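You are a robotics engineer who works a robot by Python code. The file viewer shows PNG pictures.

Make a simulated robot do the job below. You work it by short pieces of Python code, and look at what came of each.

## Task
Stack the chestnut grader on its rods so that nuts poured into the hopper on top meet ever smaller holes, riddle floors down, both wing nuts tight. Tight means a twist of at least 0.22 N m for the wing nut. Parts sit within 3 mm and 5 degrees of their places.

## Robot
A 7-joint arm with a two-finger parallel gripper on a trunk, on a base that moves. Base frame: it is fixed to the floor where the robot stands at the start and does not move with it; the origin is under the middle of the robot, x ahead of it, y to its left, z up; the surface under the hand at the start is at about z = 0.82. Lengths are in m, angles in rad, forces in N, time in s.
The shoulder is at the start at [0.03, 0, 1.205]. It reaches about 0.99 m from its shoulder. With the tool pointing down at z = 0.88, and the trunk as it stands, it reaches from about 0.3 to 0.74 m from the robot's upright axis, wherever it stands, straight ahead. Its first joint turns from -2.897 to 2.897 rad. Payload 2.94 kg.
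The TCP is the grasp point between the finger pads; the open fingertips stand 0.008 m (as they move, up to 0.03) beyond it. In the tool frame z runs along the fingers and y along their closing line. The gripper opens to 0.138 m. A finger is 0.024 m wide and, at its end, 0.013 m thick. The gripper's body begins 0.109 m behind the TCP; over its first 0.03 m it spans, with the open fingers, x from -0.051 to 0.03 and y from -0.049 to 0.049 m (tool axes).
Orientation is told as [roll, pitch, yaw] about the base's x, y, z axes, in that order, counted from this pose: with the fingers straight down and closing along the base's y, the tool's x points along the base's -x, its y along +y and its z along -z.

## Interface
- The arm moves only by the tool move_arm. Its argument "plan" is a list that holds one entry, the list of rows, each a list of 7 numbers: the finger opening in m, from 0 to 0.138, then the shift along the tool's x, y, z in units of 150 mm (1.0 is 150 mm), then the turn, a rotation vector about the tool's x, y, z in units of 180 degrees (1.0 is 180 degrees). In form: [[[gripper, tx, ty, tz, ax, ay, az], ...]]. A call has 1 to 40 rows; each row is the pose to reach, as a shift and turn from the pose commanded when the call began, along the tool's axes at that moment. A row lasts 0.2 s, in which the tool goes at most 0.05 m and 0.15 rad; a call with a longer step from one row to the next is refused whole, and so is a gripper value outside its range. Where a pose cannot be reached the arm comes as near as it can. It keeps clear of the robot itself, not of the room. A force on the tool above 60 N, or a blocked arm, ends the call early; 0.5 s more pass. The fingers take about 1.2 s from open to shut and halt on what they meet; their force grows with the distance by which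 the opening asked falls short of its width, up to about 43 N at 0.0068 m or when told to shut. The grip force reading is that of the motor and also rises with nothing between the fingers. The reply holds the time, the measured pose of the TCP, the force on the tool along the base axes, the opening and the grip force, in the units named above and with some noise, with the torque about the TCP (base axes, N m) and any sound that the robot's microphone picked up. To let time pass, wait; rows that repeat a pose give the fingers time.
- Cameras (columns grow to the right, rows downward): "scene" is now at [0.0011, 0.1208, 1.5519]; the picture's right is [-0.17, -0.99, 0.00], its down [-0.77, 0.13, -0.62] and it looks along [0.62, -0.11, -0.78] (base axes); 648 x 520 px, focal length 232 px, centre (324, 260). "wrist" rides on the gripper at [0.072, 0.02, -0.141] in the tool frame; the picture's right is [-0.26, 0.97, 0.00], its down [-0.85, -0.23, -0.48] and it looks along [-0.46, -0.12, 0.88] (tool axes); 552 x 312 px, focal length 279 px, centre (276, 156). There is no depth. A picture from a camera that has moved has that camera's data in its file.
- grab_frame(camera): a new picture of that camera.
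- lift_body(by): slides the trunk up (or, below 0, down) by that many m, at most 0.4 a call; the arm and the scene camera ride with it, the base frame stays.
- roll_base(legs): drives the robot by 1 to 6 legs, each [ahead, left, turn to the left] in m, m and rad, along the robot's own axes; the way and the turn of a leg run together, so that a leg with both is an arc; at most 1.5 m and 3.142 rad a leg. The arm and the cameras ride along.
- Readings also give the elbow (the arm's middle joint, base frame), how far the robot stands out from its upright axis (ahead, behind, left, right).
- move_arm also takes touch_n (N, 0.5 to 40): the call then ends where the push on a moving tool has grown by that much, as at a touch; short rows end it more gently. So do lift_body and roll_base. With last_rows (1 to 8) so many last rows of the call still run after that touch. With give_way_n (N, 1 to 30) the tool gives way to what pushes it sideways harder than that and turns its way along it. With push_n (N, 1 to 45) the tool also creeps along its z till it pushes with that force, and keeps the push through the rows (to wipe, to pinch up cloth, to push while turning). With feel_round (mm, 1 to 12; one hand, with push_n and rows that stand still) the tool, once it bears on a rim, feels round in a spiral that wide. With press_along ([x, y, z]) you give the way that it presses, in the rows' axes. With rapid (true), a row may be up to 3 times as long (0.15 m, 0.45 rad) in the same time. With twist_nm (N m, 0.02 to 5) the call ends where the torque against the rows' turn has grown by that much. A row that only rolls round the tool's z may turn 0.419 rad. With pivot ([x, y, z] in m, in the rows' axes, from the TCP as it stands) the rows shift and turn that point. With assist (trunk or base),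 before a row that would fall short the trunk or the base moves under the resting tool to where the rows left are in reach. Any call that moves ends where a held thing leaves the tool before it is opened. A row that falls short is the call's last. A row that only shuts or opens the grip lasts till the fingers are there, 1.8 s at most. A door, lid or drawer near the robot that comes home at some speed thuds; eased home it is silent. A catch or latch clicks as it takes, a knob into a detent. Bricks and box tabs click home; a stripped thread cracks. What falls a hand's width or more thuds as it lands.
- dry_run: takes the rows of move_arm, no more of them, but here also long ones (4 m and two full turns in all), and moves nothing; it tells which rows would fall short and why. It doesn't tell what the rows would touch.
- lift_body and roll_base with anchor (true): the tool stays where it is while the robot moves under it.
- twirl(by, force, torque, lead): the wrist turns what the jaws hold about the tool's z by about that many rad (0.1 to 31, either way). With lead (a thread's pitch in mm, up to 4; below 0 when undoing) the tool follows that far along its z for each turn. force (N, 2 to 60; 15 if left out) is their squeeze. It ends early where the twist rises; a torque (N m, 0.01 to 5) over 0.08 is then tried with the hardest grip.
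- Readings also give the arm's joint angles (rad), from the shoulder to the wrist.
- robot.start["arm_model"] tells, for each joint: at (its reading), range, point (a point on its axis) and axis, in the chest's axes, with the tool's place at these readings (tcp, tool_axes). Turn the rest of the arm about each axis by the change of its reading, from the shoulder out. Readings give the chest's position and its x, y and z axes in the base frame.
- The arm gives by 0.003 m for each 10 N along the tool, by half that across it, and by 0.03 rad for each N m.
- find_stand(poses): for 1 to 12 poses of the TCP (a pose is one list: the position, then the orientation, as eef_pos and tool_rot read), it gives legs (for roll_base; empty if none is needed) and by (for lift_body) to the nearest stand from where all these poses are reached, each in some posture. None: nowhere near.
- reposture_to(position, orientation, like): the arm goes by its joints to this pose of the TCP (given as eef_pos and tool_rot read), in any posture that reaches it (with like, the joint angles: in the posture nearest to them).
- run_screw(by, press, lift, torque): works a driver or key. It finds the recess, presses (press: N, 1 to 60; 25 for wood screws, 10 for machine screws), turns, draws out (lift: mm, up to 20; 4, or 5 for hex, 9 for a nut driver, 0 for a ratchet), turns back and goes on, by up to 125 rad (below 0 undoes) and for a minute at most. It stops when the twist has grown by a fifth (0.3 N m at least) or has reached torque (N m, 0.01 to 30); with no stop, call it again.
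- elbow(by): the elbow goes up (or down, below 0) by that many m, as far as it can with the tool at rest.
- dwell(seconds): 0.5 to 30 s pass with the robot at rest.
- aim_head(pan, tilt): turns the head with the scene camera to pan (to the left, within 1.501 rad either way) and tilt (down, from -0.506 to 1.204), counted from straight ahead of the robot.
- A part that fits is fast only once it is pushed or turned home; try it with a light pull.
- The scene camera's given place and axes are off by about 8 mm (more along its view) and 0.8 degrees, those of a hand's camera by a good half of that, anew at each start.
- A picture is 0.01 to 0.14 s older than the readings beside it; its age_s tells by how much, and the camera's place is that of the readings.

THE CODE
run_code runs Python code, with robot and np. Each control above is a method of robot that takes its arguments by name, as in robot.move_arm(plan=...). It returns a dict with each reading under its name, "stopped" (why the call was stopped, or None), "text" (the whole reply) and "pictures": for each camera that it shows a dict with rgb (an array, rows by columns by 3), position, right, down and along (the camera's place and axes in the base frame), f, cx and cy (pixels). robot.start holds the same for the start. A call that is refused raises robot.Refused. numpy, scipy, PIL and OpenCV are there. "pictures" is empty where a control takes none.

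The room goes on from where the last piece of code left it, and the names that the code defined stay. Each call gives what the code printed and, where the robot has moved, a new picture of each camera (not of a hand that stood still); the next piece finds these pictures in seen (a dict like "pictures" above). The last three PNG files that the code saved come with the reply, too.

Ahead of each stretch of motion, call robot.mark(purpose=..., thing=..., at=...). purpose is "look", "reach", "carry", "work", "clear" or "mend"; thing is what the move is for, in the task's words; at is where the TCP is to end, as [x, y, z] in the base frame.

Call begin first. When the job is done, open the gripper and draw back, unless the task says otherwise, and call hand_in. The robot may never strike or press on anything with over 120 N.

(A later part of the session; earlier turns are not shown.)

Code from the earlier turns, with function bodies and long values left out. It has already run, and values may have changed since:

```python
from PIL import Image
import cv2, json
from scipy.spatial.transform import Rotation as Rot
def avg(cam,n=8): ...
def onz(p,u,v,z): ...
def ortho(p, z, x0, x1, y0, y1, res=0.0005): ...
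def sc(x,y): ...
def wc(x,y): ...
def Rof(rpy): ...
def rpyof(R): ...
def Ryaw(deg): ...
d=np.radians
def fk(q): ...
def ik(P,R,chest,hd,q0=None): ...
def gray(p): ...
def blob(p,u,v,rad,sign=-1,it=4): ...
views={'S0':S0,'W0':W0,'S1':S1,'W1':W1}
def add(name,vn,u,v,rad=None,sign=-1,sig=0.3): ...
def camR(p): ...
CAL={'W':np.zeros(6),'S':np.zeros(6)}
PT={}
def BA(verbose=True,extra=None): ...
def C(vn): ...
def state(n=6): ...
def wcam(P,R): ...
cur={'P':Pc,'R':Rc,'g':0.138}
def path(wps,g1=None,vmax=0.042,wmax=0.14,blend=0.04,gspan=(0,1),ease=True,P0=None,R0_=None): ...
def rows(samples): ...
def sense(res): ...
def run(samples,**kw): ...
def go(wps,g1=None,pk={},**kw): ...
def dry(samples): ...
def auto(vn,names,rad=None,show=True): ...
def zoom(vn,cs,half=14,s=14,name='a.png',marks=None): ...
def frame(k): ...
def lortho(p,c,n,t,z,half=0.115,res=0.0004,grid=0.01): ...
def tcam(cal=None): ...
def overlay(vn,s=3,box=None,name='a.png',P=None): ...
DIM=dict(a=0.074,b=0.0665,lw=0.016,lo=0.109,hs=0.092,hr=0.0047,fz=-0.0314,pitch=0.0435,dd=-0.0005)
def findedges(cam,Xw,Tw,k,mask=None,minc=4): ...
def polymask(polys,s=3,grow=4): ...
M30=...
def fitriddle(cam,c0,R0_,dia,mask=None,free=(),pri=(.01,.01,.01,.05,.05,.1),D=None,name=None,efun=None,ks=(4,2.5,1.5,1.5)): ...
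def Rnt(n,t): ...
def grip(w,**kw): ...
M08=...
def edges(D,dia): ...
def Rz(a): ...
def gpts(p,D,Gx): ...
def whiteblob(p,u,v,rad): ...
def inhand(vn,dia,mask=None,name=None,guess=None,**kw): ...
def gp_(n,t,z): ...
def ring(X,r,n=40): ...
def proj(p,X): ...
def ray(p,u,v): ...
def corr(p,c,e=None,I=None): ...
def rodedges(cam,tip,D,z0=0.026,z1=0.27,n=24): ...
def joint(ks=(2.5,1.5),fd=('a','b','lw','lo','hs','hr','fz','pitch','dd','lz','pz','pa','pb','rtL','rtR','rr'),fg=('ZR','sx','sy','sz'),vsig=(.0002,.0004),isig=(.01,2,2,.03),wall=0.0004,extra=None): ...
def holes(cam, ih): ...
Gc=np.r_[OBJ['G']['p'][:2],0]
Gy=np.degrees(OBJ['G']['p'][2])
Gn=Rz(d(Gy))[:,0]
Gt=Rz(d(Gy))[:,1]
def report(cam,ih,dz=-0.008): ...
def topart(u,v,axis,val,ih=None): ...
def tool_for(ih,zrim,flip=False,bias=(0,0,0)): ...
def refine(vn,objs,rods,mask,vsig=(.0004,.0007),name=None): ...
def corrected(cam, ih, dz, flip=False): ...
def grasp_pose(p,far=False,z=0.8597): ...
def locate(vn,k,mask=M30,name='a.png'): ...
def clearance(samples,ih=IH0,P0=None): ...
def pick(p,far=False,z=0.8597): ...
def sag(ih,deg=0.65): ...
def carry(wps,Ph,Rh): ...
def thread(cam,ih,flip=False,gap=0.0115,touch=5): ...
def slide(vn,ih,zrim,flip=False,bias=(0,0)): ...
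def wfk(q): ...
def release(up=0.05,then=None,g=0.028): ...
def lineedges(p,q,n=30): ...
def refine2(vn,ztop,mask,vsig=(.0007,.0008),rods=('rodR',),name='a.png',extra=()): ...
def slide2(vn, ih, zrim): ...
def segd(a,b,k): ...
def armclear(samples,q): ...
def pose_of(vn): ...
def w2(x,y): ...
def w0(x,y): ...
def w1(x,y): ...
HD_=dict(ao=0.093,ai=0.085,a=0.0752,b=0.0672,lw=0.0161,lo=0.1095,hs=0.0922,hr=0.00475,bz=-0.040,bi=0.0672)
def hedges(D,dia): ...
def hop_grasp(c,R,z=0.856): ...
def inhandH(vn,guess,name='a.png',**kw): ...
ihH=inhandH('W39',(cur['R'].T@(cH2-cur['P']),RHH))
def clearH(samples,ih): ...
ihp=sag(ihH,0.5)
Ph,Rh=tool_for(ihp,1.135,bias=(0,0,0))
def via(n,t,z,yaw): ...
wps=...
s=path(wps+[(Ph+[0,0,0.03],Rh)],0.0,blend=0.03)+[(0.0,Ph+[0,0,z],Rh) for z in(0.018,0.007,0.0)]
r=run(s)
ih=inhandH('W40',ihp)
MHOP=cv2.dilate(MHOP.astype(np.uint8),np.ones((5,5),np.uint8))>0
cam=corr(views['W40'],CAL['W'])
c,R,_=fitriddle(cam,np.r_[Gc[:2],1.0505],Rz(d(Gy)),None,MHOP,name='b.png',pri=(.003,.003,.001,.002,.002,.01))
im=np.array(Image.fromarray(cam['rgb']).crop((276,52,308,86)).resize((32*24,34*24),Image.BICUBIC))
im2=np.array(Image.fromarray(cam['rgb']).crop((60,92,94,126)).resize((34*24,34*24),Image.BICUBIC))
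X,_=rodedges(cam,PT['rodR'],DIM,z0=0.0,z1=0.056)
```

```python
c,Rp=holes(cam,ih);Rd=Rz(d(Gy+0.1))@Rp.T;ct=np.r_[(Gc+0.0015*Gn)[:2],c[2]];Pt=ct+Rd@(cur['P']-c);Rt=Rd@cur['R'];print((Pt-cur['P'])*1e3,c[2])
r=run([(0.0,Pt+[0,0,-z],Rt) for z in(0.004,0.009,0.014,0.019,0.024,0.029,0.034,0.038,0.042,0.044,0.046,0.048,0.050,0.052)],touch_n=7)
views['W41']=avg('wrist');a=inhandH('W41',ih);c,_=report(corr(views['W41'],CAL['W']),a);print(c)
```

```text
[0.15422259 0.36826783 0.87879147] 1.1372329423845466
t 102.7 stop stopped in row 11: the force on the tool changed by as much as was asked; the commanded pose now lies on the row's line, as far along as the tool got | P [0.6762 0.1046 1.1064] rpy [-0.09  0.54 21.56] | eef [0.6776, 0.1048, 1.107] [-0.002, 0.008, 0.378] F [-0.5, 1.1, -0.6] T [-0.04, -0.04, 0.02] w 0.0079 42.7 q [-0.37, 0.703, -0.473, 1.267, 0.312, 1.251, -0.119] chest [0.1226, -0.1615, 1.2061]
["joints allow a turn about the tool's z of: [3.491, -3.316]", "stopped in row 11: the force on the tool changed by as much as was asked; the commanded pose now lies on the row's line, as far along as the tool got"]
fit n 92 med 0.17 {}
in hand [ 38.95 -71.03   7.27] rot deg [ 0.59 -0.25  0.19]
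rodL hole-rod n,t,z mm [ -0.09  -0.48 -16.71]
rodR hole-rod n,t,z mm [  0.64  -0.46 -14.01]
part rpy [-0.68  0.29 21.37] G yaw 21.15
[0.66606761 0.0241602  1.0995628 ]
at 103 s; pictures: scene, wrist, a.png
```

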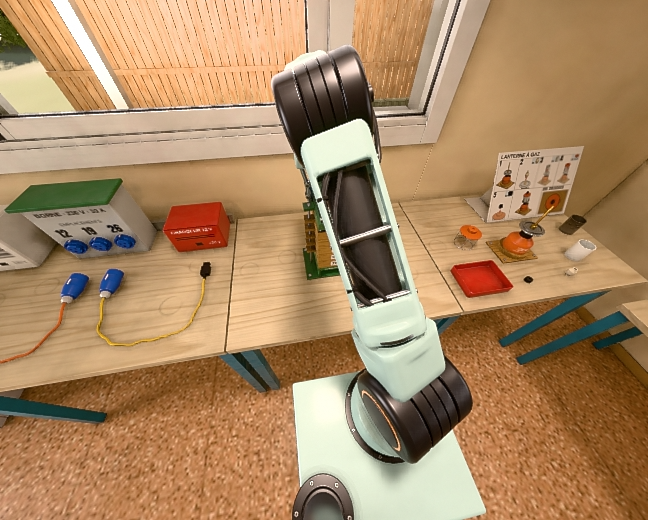

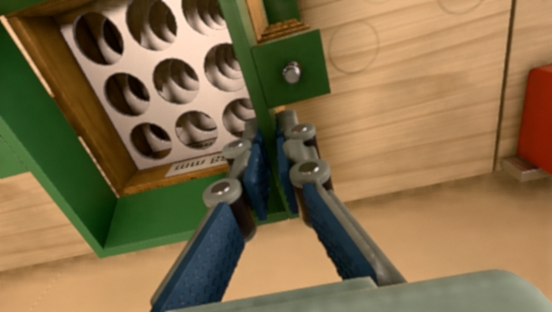

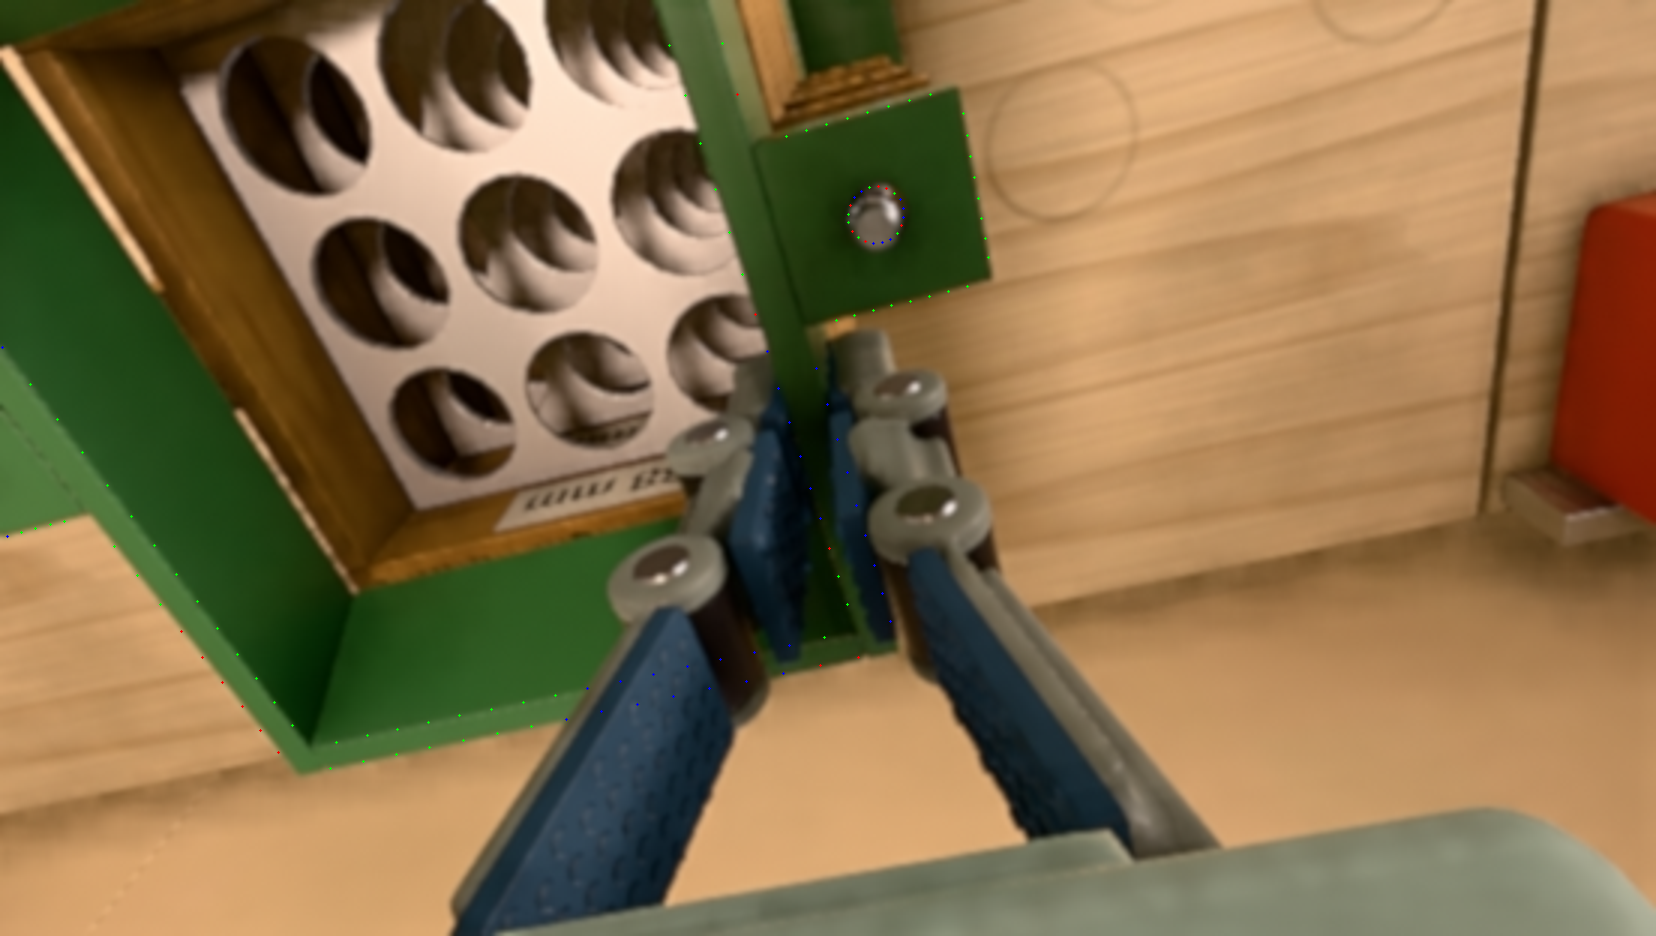

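```python
ih=a;cam=corr(views['W41'],CAL['W'])
cE,RE,_=fitriddle(cam,np.r_[Gc[:2],1.0505],Rz(d(Gy)),.038,MHOP,name='b.png',pri=(.003,.003,.001,.002,.002,.01));print('E rel G n,t',(cE-Gc)@Gn,(cE-Gc)@Gt,cE[2],Rot.from_matrix(RE).as_euler('xyz',degrees=True))
cE0,RE0,_=fitriddle(corr(views['W40'],CAL['W']),np.r_[Gc[:2],1.0505],Rz(d(Gy)),.038,MHOP,pri=(.003,.003,.001,.002,.002,.01));print('E rel G n,t (W40)',(cE0-Gc)@Gn,(cE0-Gc)@Gt,cE0[2],Rot.from_matrix(RE0).as_euler('xyz',degrees=True))
c,Rp=holes(cam,ih)
im=np.array(Image.fromarray(cam['rgb']).crop((274,52,310,90)).resize((36*24,38*24),Image.BICUBIC));im=np.clip(im.astype(float)**0.7*6,0,255).astype(np.uint8)
hL=c+Rp@[0,.0922,0]
for u,v in (proj(cam,ring(hL,.00475))-[274,52])*24: cv2.circle(im,(int(u),int(v)),2,(0,255,255),-1)
for u,v in (proj(cam,ring(np.r_[hL[:2],PT['rodL'][2]],.004))-[274,52])*24: cv2.circle(im,(int(u),int(v)),2,(255,0,255),-1)
Image.fromarray(im).save('a.png')
print(r['text'])
```

```text
fit n 127 med 0.22 {}
E rel G n,t 0.0011723674205445257 -0.0008990842827236896 1.0499825723015996 [ 0.45149225  1.3147763  20.44638967]
fit n 187 med 0.29 {}
E rel G n,t (W40) 0.0011496214635031354 0.00015011815293806063 1.0507901323596824 [ 0.06786041 -0.55701634 21.05814524]
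time_s: 102.7
eef_pos: [0.6776, 0.1048, 1.107]
tool_rot: [-0.002, 0.008, 0.378]
contact_force: [-0.5, 1.1, -0.6]
ft_torque: [-0.04, -0.04, 0.02]
gripper_width: 0.0079
grasp_force: 42.7
joint angles: [-0.37, 0.703, -0.473, 1.267, 0.312, 1.251, -0.119]
elbow: [0.3519, 0.01, 1.4606]
joints allow a turn about the tool's z of: [3.491, -3.316]
trunk travel left (down, up): [-0.426, 0.028]
robot x, y, heading: [0.1257, -0.1627, 0.363]
stands out: [0.666, 0.283, 0.283, 0.283]
chest position: [0.1226, -0.1615, 1.2061]
chest axes: [[0.9343, 0.3566, -0.0001], [-0.3566, 0.9343, 0.0], [0.0001, 0.0, 1.0]]
head pan, tilt: [-0.173, 0.897]
stopped in row 11: the force on the tool changed by as much as was asked; the commanded pose now lies on the row's line, as far along as the tool got
at 103 s; pictures: b.png, a.png
```

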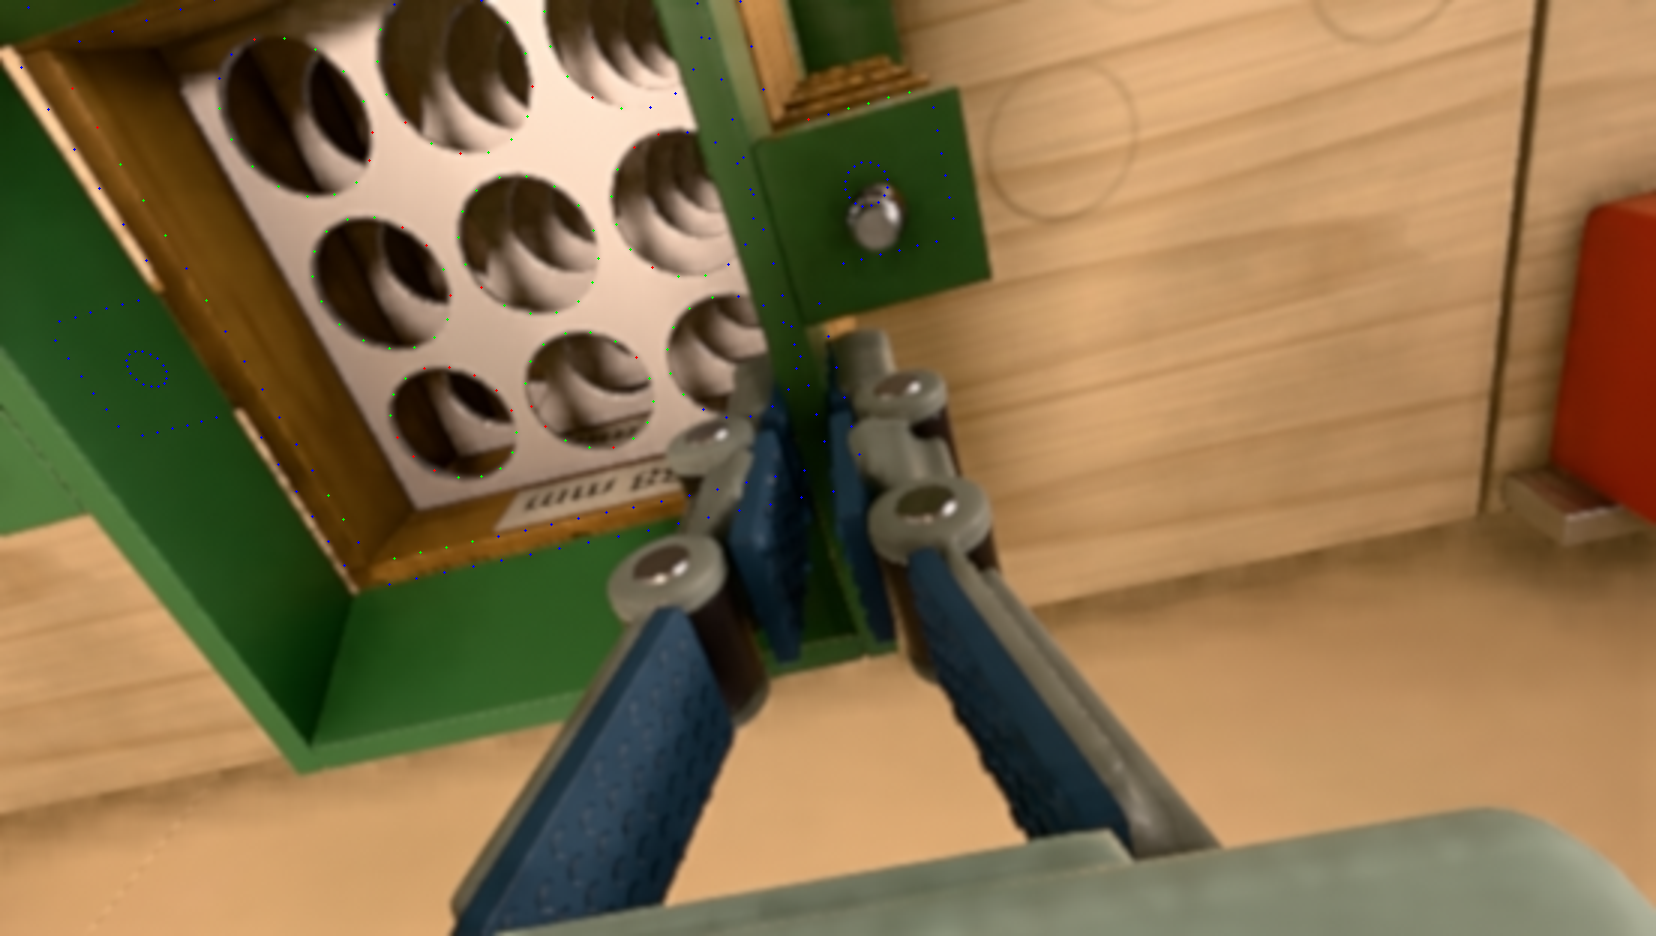

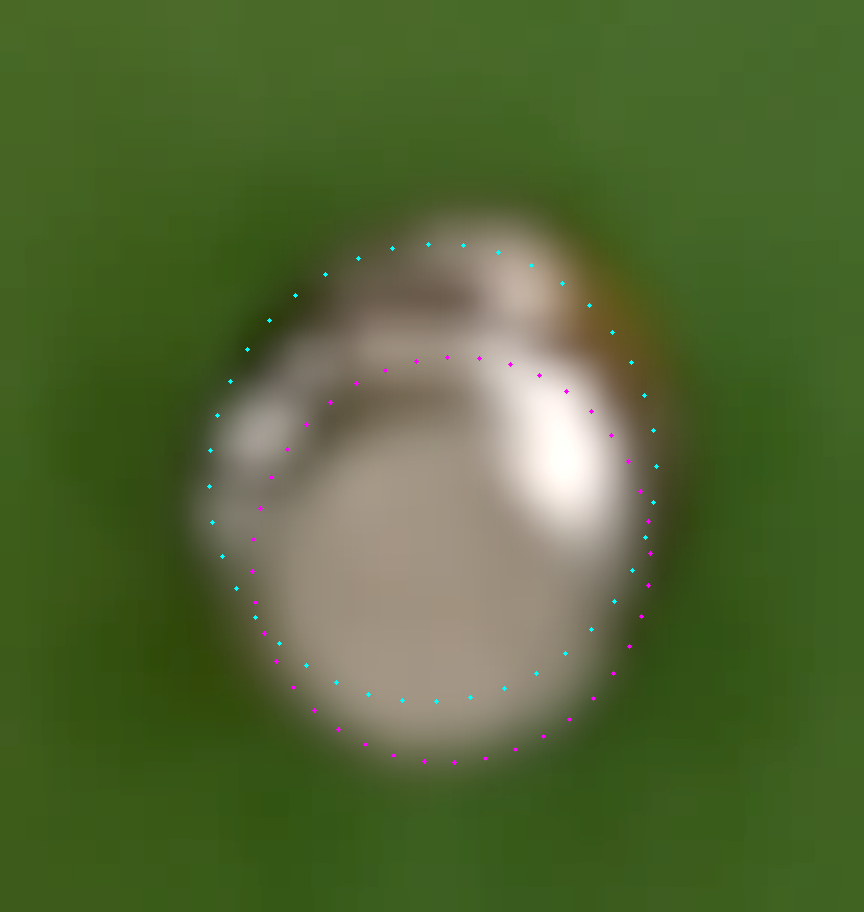

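```python
def flo(D,dia):
    X,Tn,K=edges(D,dia);m=K=='floor';return X[m],Tn[m],K[m]
for vn in('W40','W41'):
    cm=corr(views[vn],CAL['W'])
    cE,RE,_=fitriddle(cm,np.r_[Gc[:2],1.0505]+0.001*Gn,Rz(d(Gy)),.038,MHOP,efun=flo,pri=(.003,.003,.002,.0003,.0003,.01),ks=(3,2,1.5))
    print(vn,'E n,t,z',np.round([(cE-Gc)@Gn*1e3,(cE-Gc)@Gt*1e3,cE[2]*1e3],2),Rot.from_matrix(RE).as_euler('xyz',degrees=True).round(2))
# the near lug of riddle E, its left wall and the table's back edge give the view's yaw too
for vn in('W40','W41'):
    cm=corr(views[vn],CAL['W'])
    X,Tn=lineedges(gp_(0.05,0.335,0.812),gp_(0.30,0.335,0.812),40)
    g_=gray(cm);out=[]
    for v in range(10,150,6):
        seg=g_[v,470:530];i=seg.argmin();w=np.clip(np.median(seg)-seg[max(i-4,0):i+5],0,None);u=470+max(i-4,0)+(w*(np.arange(len(w))+.5)).sum()/w.sum();X=onz(cm,u,v+.5,.812);out.append([(X-Gc)@Gn,(X-Gc)@Gt])
    out=np.array(out);k=np.polyfit(out[:,0],out[:,1],1);print(vn,'table joint line: yaw',np.degrees(k[0]).round(3),'t',(k[1]*1e3).round(2))
```

```text
fit n 108 med 0.3 {}
W40 E n,t,z [ 1.87000e+00 -3.20000e-01  1.04901e+03] [ 0.    0.   20.76]
fit n 110 med 0.24 {}
W41 E n,t,z [ 3.3000e-01 -7.4000e-01  1.0499e+03] [ 0.    0.   20.83]
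W40 table joint line: yaw 12.052 t 387.39
W41 table joint line: yaw 12.749 t 386.71
at 103 s; pictures: none, as the robot has not moved
```

```python
def nudge(dnR,dt,dz,P0,R0_,piv):
    Rd=Rz(dnR/0.184);return (0.0,piv+Rd@(P0-piv)+dt*Gt+[0,0,dz],Rd@R0_)
c,Rp=holes(corr(views['W41'],CAL['W']),ih);piv=c+Rp@[0,.0922,0];P0,R0_=cur['P'].copy(),cur['R'].copy()
s=[nudge(-.0007,-.0005,z,P0,R0_,piv) for z in(0.0,-0.0015,-0.003,-0.005,-0.007,-0.009,-0.011,-0.013)]
r=run(s,touch_n=4.5)
views['W42']=avg('wrist');a=inhandH('W42',ih);c,_=report(corr(views['W42'],CAL['W']),a);print(c)
```

```text
t 104.1 stop stopped in row 5: the force on the tool changed by as much as was asked; the commanded pose now lies on the row's line, as far along as the tool got | P [0.6765 0.1051 1.1068] rpy [ 0.16  0.51 21.27] | eef [0.6776, 0.1046, 1.1071] [0.004, 0.007, 0.37] F [0.0, 0.6, -0.1] T [-0.02, 0.04, 0.01] w 0.0079 42.5 q [-0.367, 0.702, -0.471, 1.271, 0.318, 1.25, -0.117] chest [0.1226, -0.1615, 1.2061]
["joints allow a turn about the tool's z of: [3.491, -3.316]", "stopped in row 5: the force on the tool changed by as much as was asked; the commanded pose now lies on the row's line, as far along as the tool got"]
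fit n 89 med 0.15 {}
in hand [ 38.9  -70.88   7.01] rot deg [ 0.97 -0.32  0.16]
rodL hole-rod n,t,z mm [  0.49   0.26 -16.54]
rodR hole-rod n,t,z mm [  0.38   0.28 -13.41]
part rpy [-0.81  0.19 21.11] G yaw 21.15
[0.66592864 0.02492166 1.09994898]
at 104 s; pictures: scene, wrist, a.png
```

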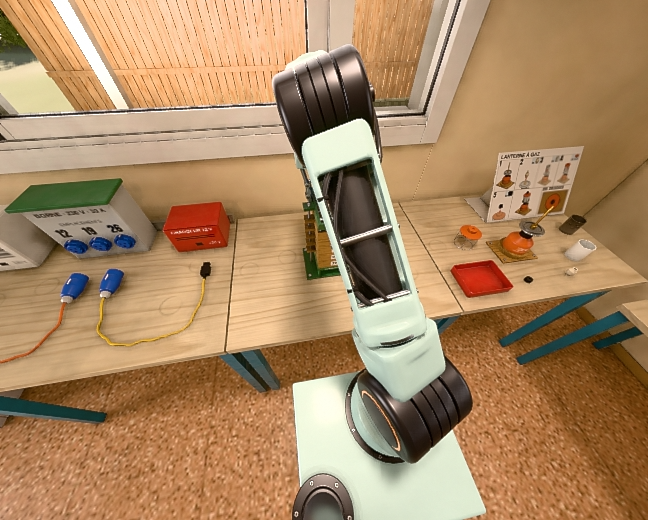

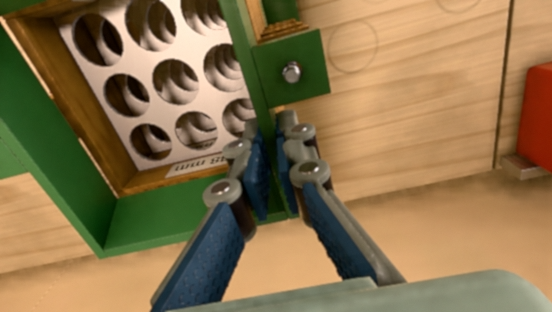

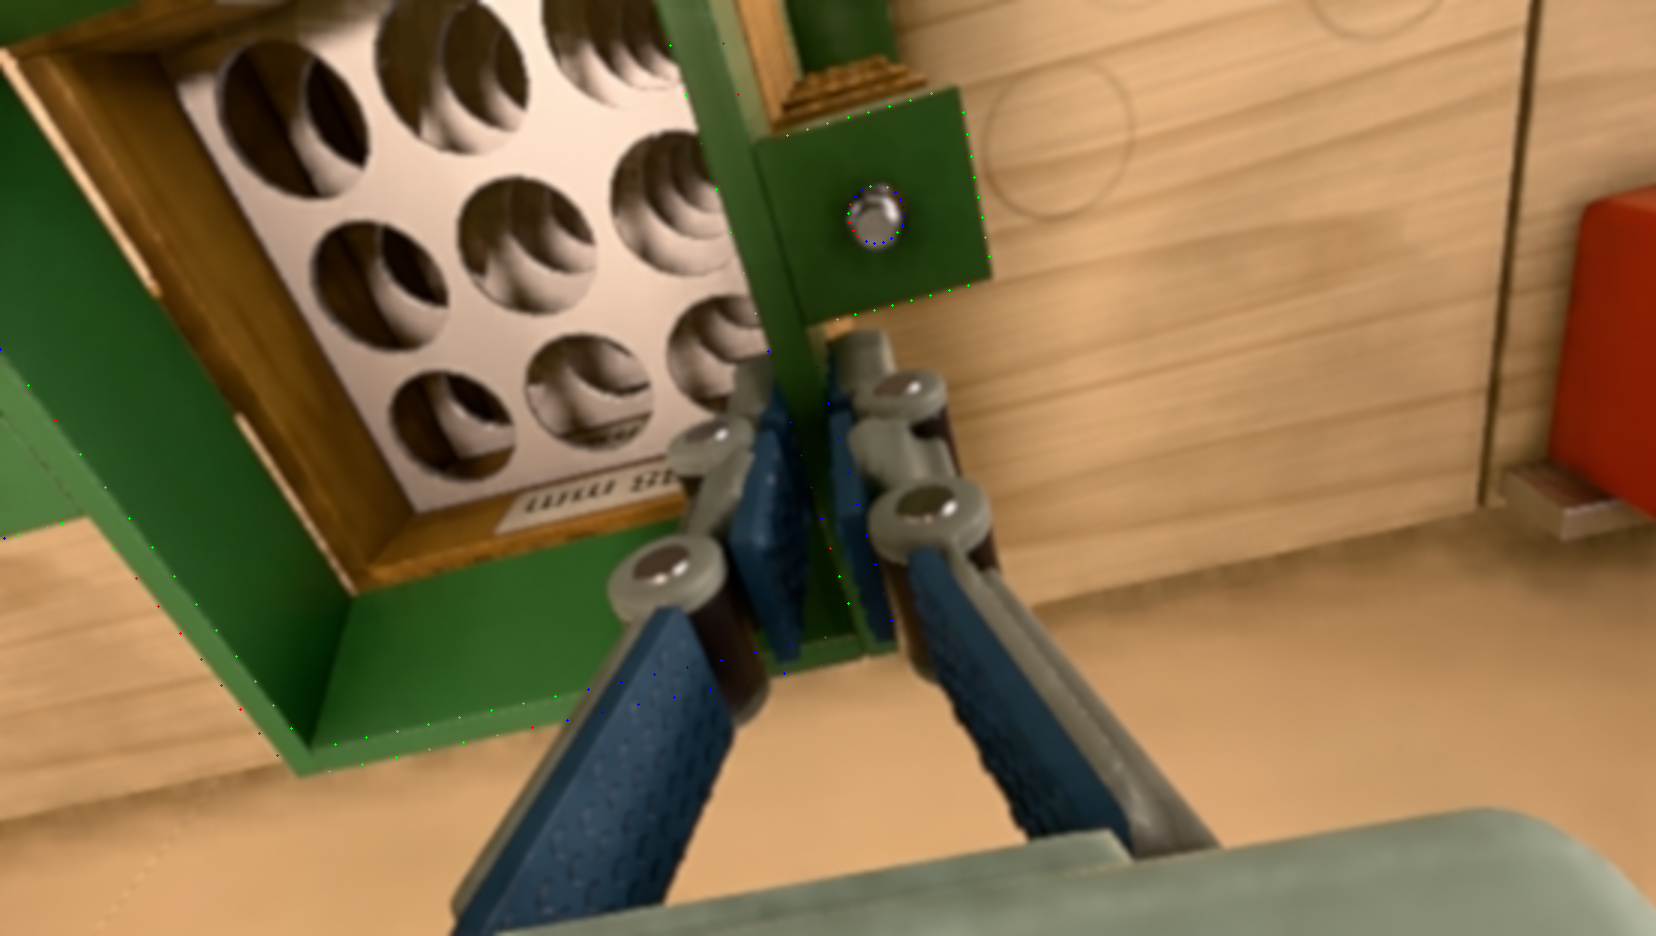

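```python
ih=a
def rodzoom(vn,ih):
    cam=corr(views[vn],CAL['W']);c,Rp=holes(cam,ih)
    im=np.array(Image.fromarray(cam['rgb']).crop((274,52,310,90)).resize((36*20,38*20),Image.BICUBIC));im=np.clip(im.astype(float)**0.7*6,0,255).astype(np.uint8)
    hL=c+Rp@[0,.0922,0]
    for u,v in (proj(cam,ring(hL,.00475))-[274,52])*20: cv2.circle(im,(int(u),int(v)),2,(0,255,255),-1)
    for u,v in (proj(cam,ring(np.r_[hL[:2],PT['rodL'][2]],.004))-[274,52])*20: cv2.circle(im,(int(u),int(v)),2,(255,0,255),-1)
    return im
Image.fromarray(np.hstack([rodzoom('W39',ihH),rodzoom('W42',ih)])).save('a.png')
cE,RE,_=fitriddle(corr(views['W42'],CAL['W']),np.r_[Gc[:2],1.0505]+0.001*Gn,Rz(d(Gy)),.038,MHOP,efun=flo,pri=(.003,.003,.002,.0003,.0003,.01),ks=(3,2,1.5))
print('E n,t,z',np.round([(cE-Gc)@Gn*1e3,(cE-Gc)@Gt*1e3,cE[2]*1e3],2),Rot.from_matrix(RE).as_euler('xyz',degrees=True).round(2))
ims=[np.array(Image.fromarray(views[v]['rgb']).crop((50,0,100,30)).resize((500,300),Image.BICUBIC)) for v in('W9','W16','W21','W27','W32','W34')]
Image.fromarray(np.vstack([np.hstack(ims[:3]),np.hstack(ims[3:])])).save('b.png')
```

```text
fit n 112 med 0.26 {}
E n,t,z [ 7.90000e-01 -2.20000e-01  1.05047e+03] [ 0.    0.   20.87]
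at 104 s; pictures: a.png, b.png
```

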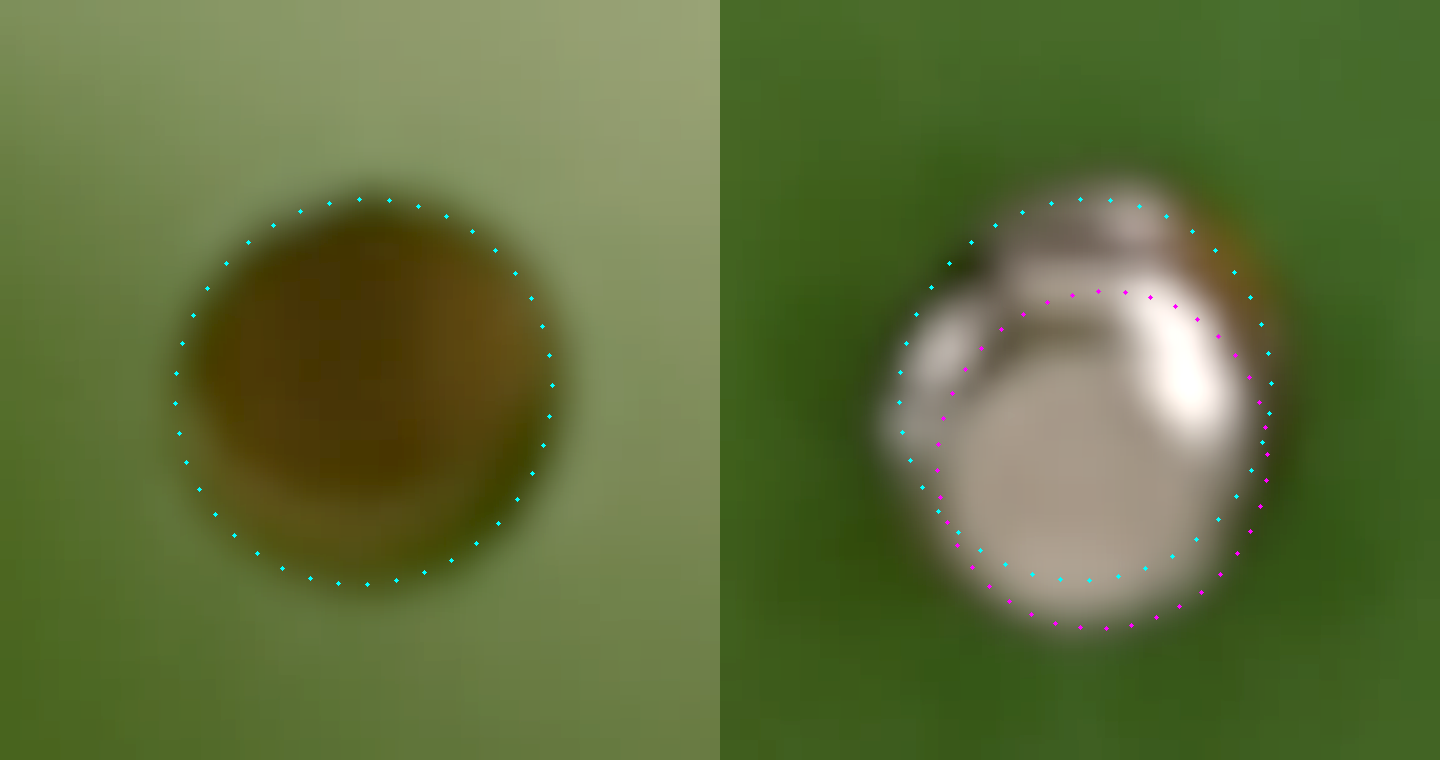

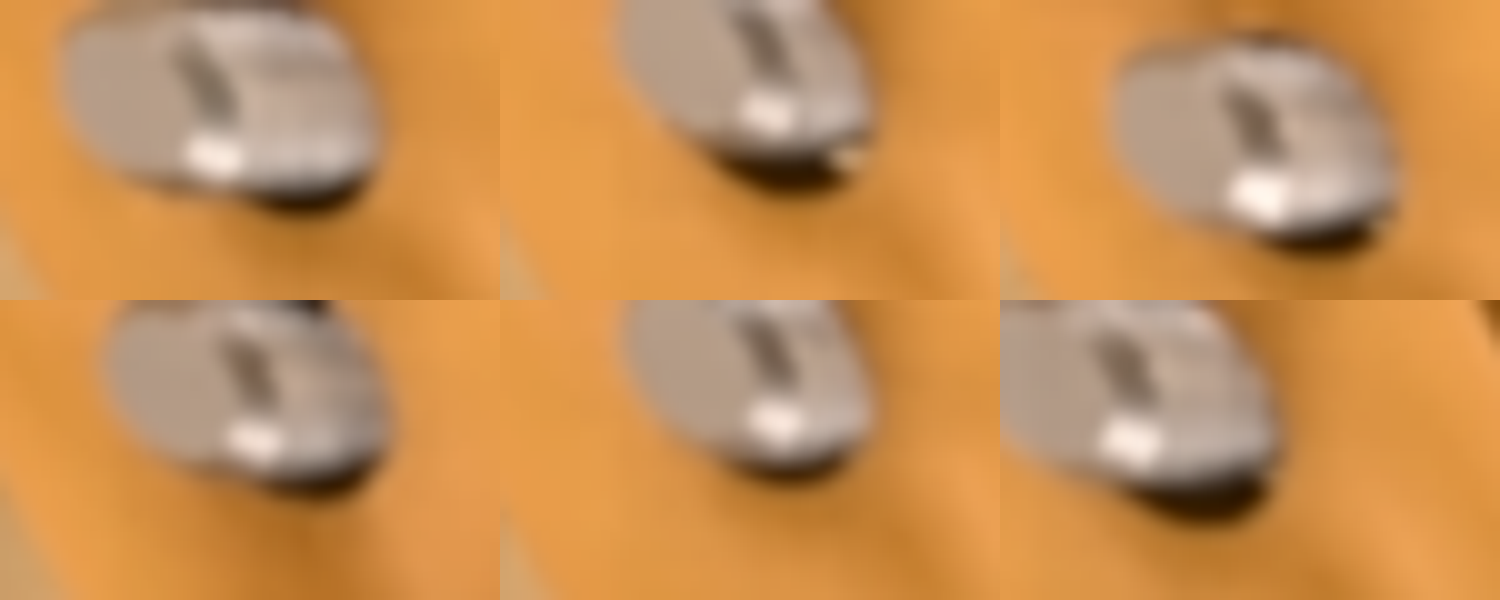

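```python
c,Rp=holes(corr(views['W42'],CAL['W']),ih);piv=c+Rp@[0,.0922,0];P0,R0_=cur['P'].copy(),cur['R'].copy()
robot.mark(purpose='mend',thing='hopper',at=(P0-[0,0,0.009]).round(4).tolist())
s=[nudge(0,t_,z,P0,R0_,piv) for t_,z in((-.0005,0.002),(-.0012,0.002),(-.0011,0.0),(-.001,-.002),(-.001,-.004),(-.001,-.006),(-.001,-.008),(-.001,-.010),(-.001,-.012),(-.001,-.014))]
r=run(s,touch_n=4.5)
views['W43']=avg('wrist');a=inhandH('W43',ih);c,_=report(corr(views['W43'],CAL['W']),a);print(c)
Image.fromarray(rodzoom('W43',a)).save('b.png')
```

```text
t 106.7 stop stopped in row 10: the force on the tool changed by as much as was asked; the commanded pose now lies on the row's line, as far along as the tool got | P [0.6791 0.1041 1.0966] rpy [ 0.13  0.19 21.33] | eef [0.6784, 0.1035, 1.0956] [0.002, 0.004, 0.371] F [-0.3, -0.8, 0.8] T [0.02, -0.08, 0.01] w 0.0079 43.5 q [-0.363, 0.707, -0.464, 1.288, 0.319, 1.222, -0.12] chest [0.1225, -0.1615, 1.2061]
["joints allow a turn about the tool's z of: [3.491, -3.491]", "stopped in row 10: the force on the tool changed by as much as was asked; the commanded pose now lies on the row's line, as far along as the tool got"]
fit n 91 med 0.19 {}
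in hand [ 38.96 -70.87   7.02] rot deg [ 0.99 -0.35  0.2 ]
rodL hole-rod n,t,z mm [  2.59  -1.64 -27.  ]
rodR hole-rod n,t,z mm [  2.52  -1.62 -23.71]
part rpy [-0.86 -0.16 21.13] G yaw 21.15
[0.66854303 0.02389867 1.08956654]
at 107 s; pictures: scene, wrist, a.png, b.png
```

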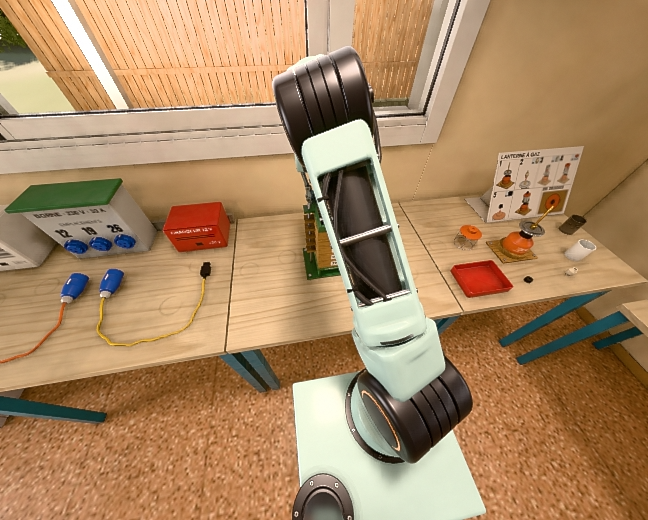

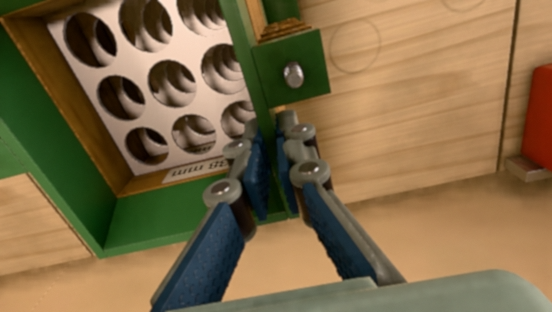

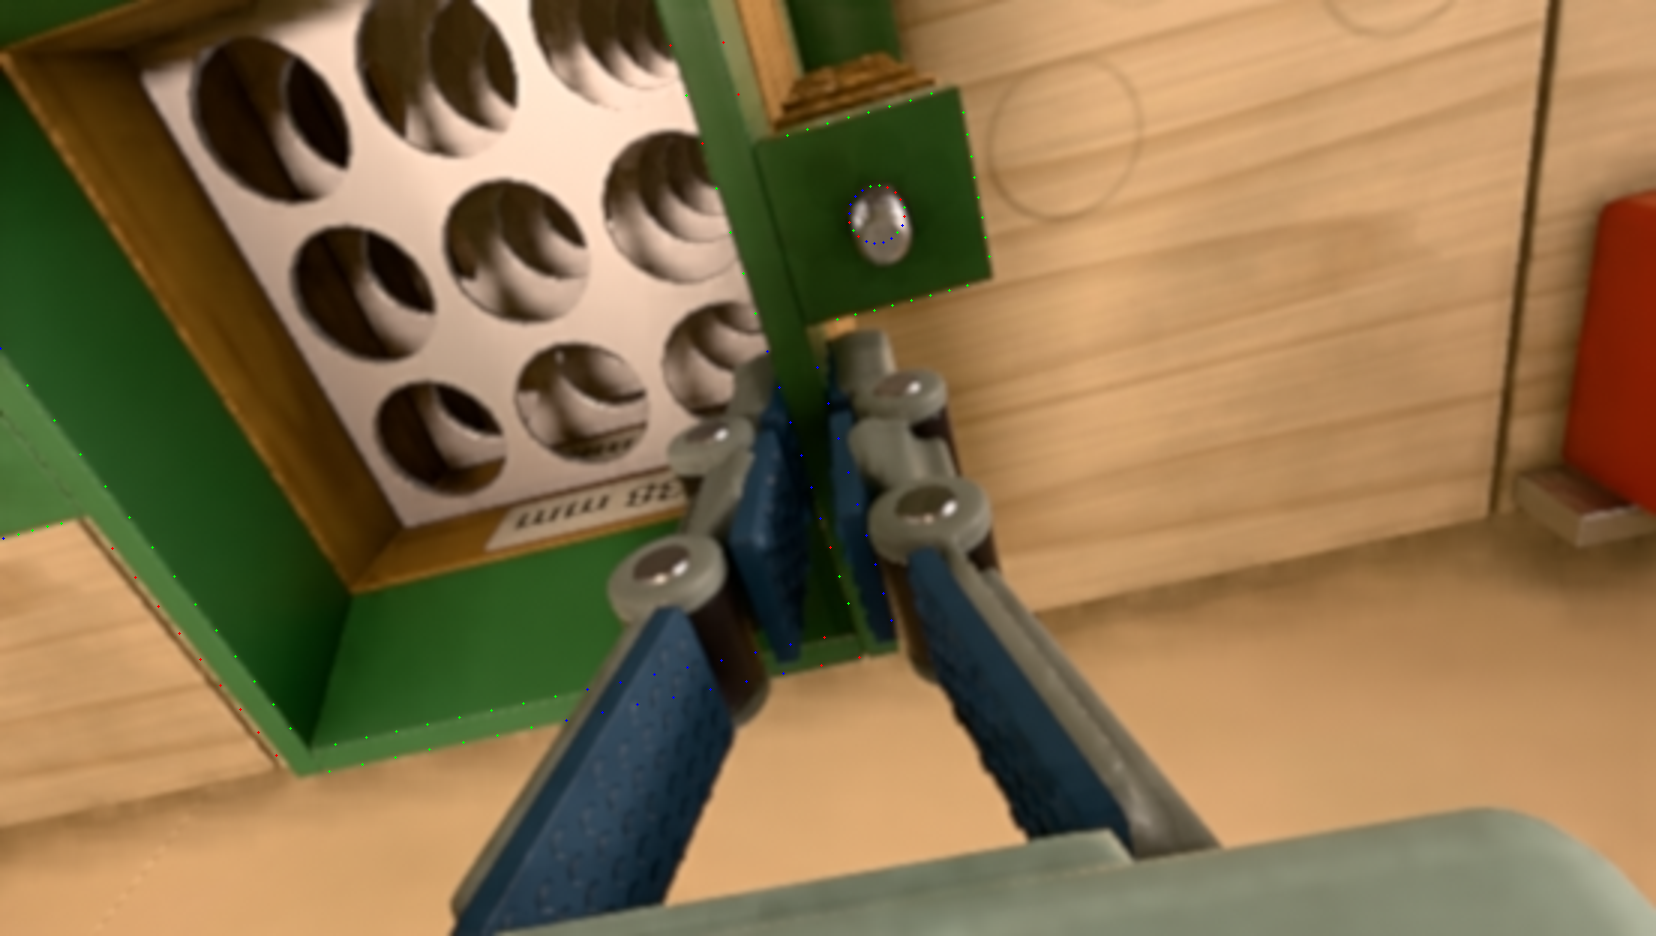

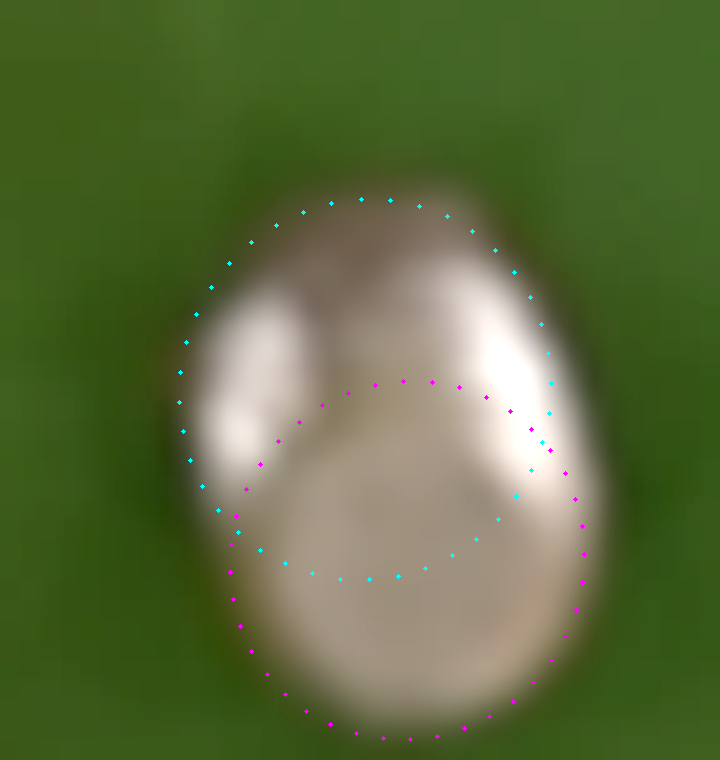

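```python
robot.mark(purpose='clear',thing='hopper',at=cur['P'].round(4).tolist())
r=grip(0.028)
views['W44']=avg('wrist')
c,R,_=fitriddle(corr(views['W44'],CAL['W']),np.r_[Gc[:2],1.0895]+.002*Gn-0.001*Gt,Rz(d(Gy)),None,M30,D=HD_,efun=hedges);print(c,Rot.from_matrix(R).as_euler('xyz',degrees=True))
def cz(vn,box,s=10): return np.array(Image.fromarray(views[vn]['rgb']).crop(box).resize(((box[2]-box[0])*s,(box[3]-box[1])*s),Image.BICUBIC))
BOX={'n1':dict(W13=(72,190,132,250),W14=(40,230,100,290),W38=(372,70,432,130),W39=(408,87,468,147)),'n2':dict(W13=(30,146,90,206),W14=(0,180,60,240),W38=(352,0,412,60),W39=(384,0,444,60))}
for k in BOX:
    ims=[cz(v,b,12) for v,b in BOX[k].items()];Image.fromarray(np.vstack([np.hstack(ims[:2]),np.hstack(ims[2:])])).save(k+'.png')
```

```text
t 107.3 stop None | P [0.6779 0.1026 1.0961] rpy [ 0.2   0.17 21.22] | eef [0.6772, 0.1041, 1.0968] [0.002, 0.004, 0.371] F [-0.2, -0.8, -0.1] T [0.02, -0.02, 0.02] w 0.0279 0.1 q [-0.363, 0.707, -0.466, 1.292, 0.318, 1.22, -0.122] chest [0.1226, -0.1615, 1.2061]
['mean force: [0.01, 0.2, 0.15]', "joints allow a turn about the tool's z of: [3.491, -3.491]"]
fit n 99 med 0.18 {}
[0.66698467 0.0234582  1.08912777] [-0.51131065 -0.17841884 21.03212201]
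at 107 s; pictures: scene, wrist, n1.png, n2.png
```

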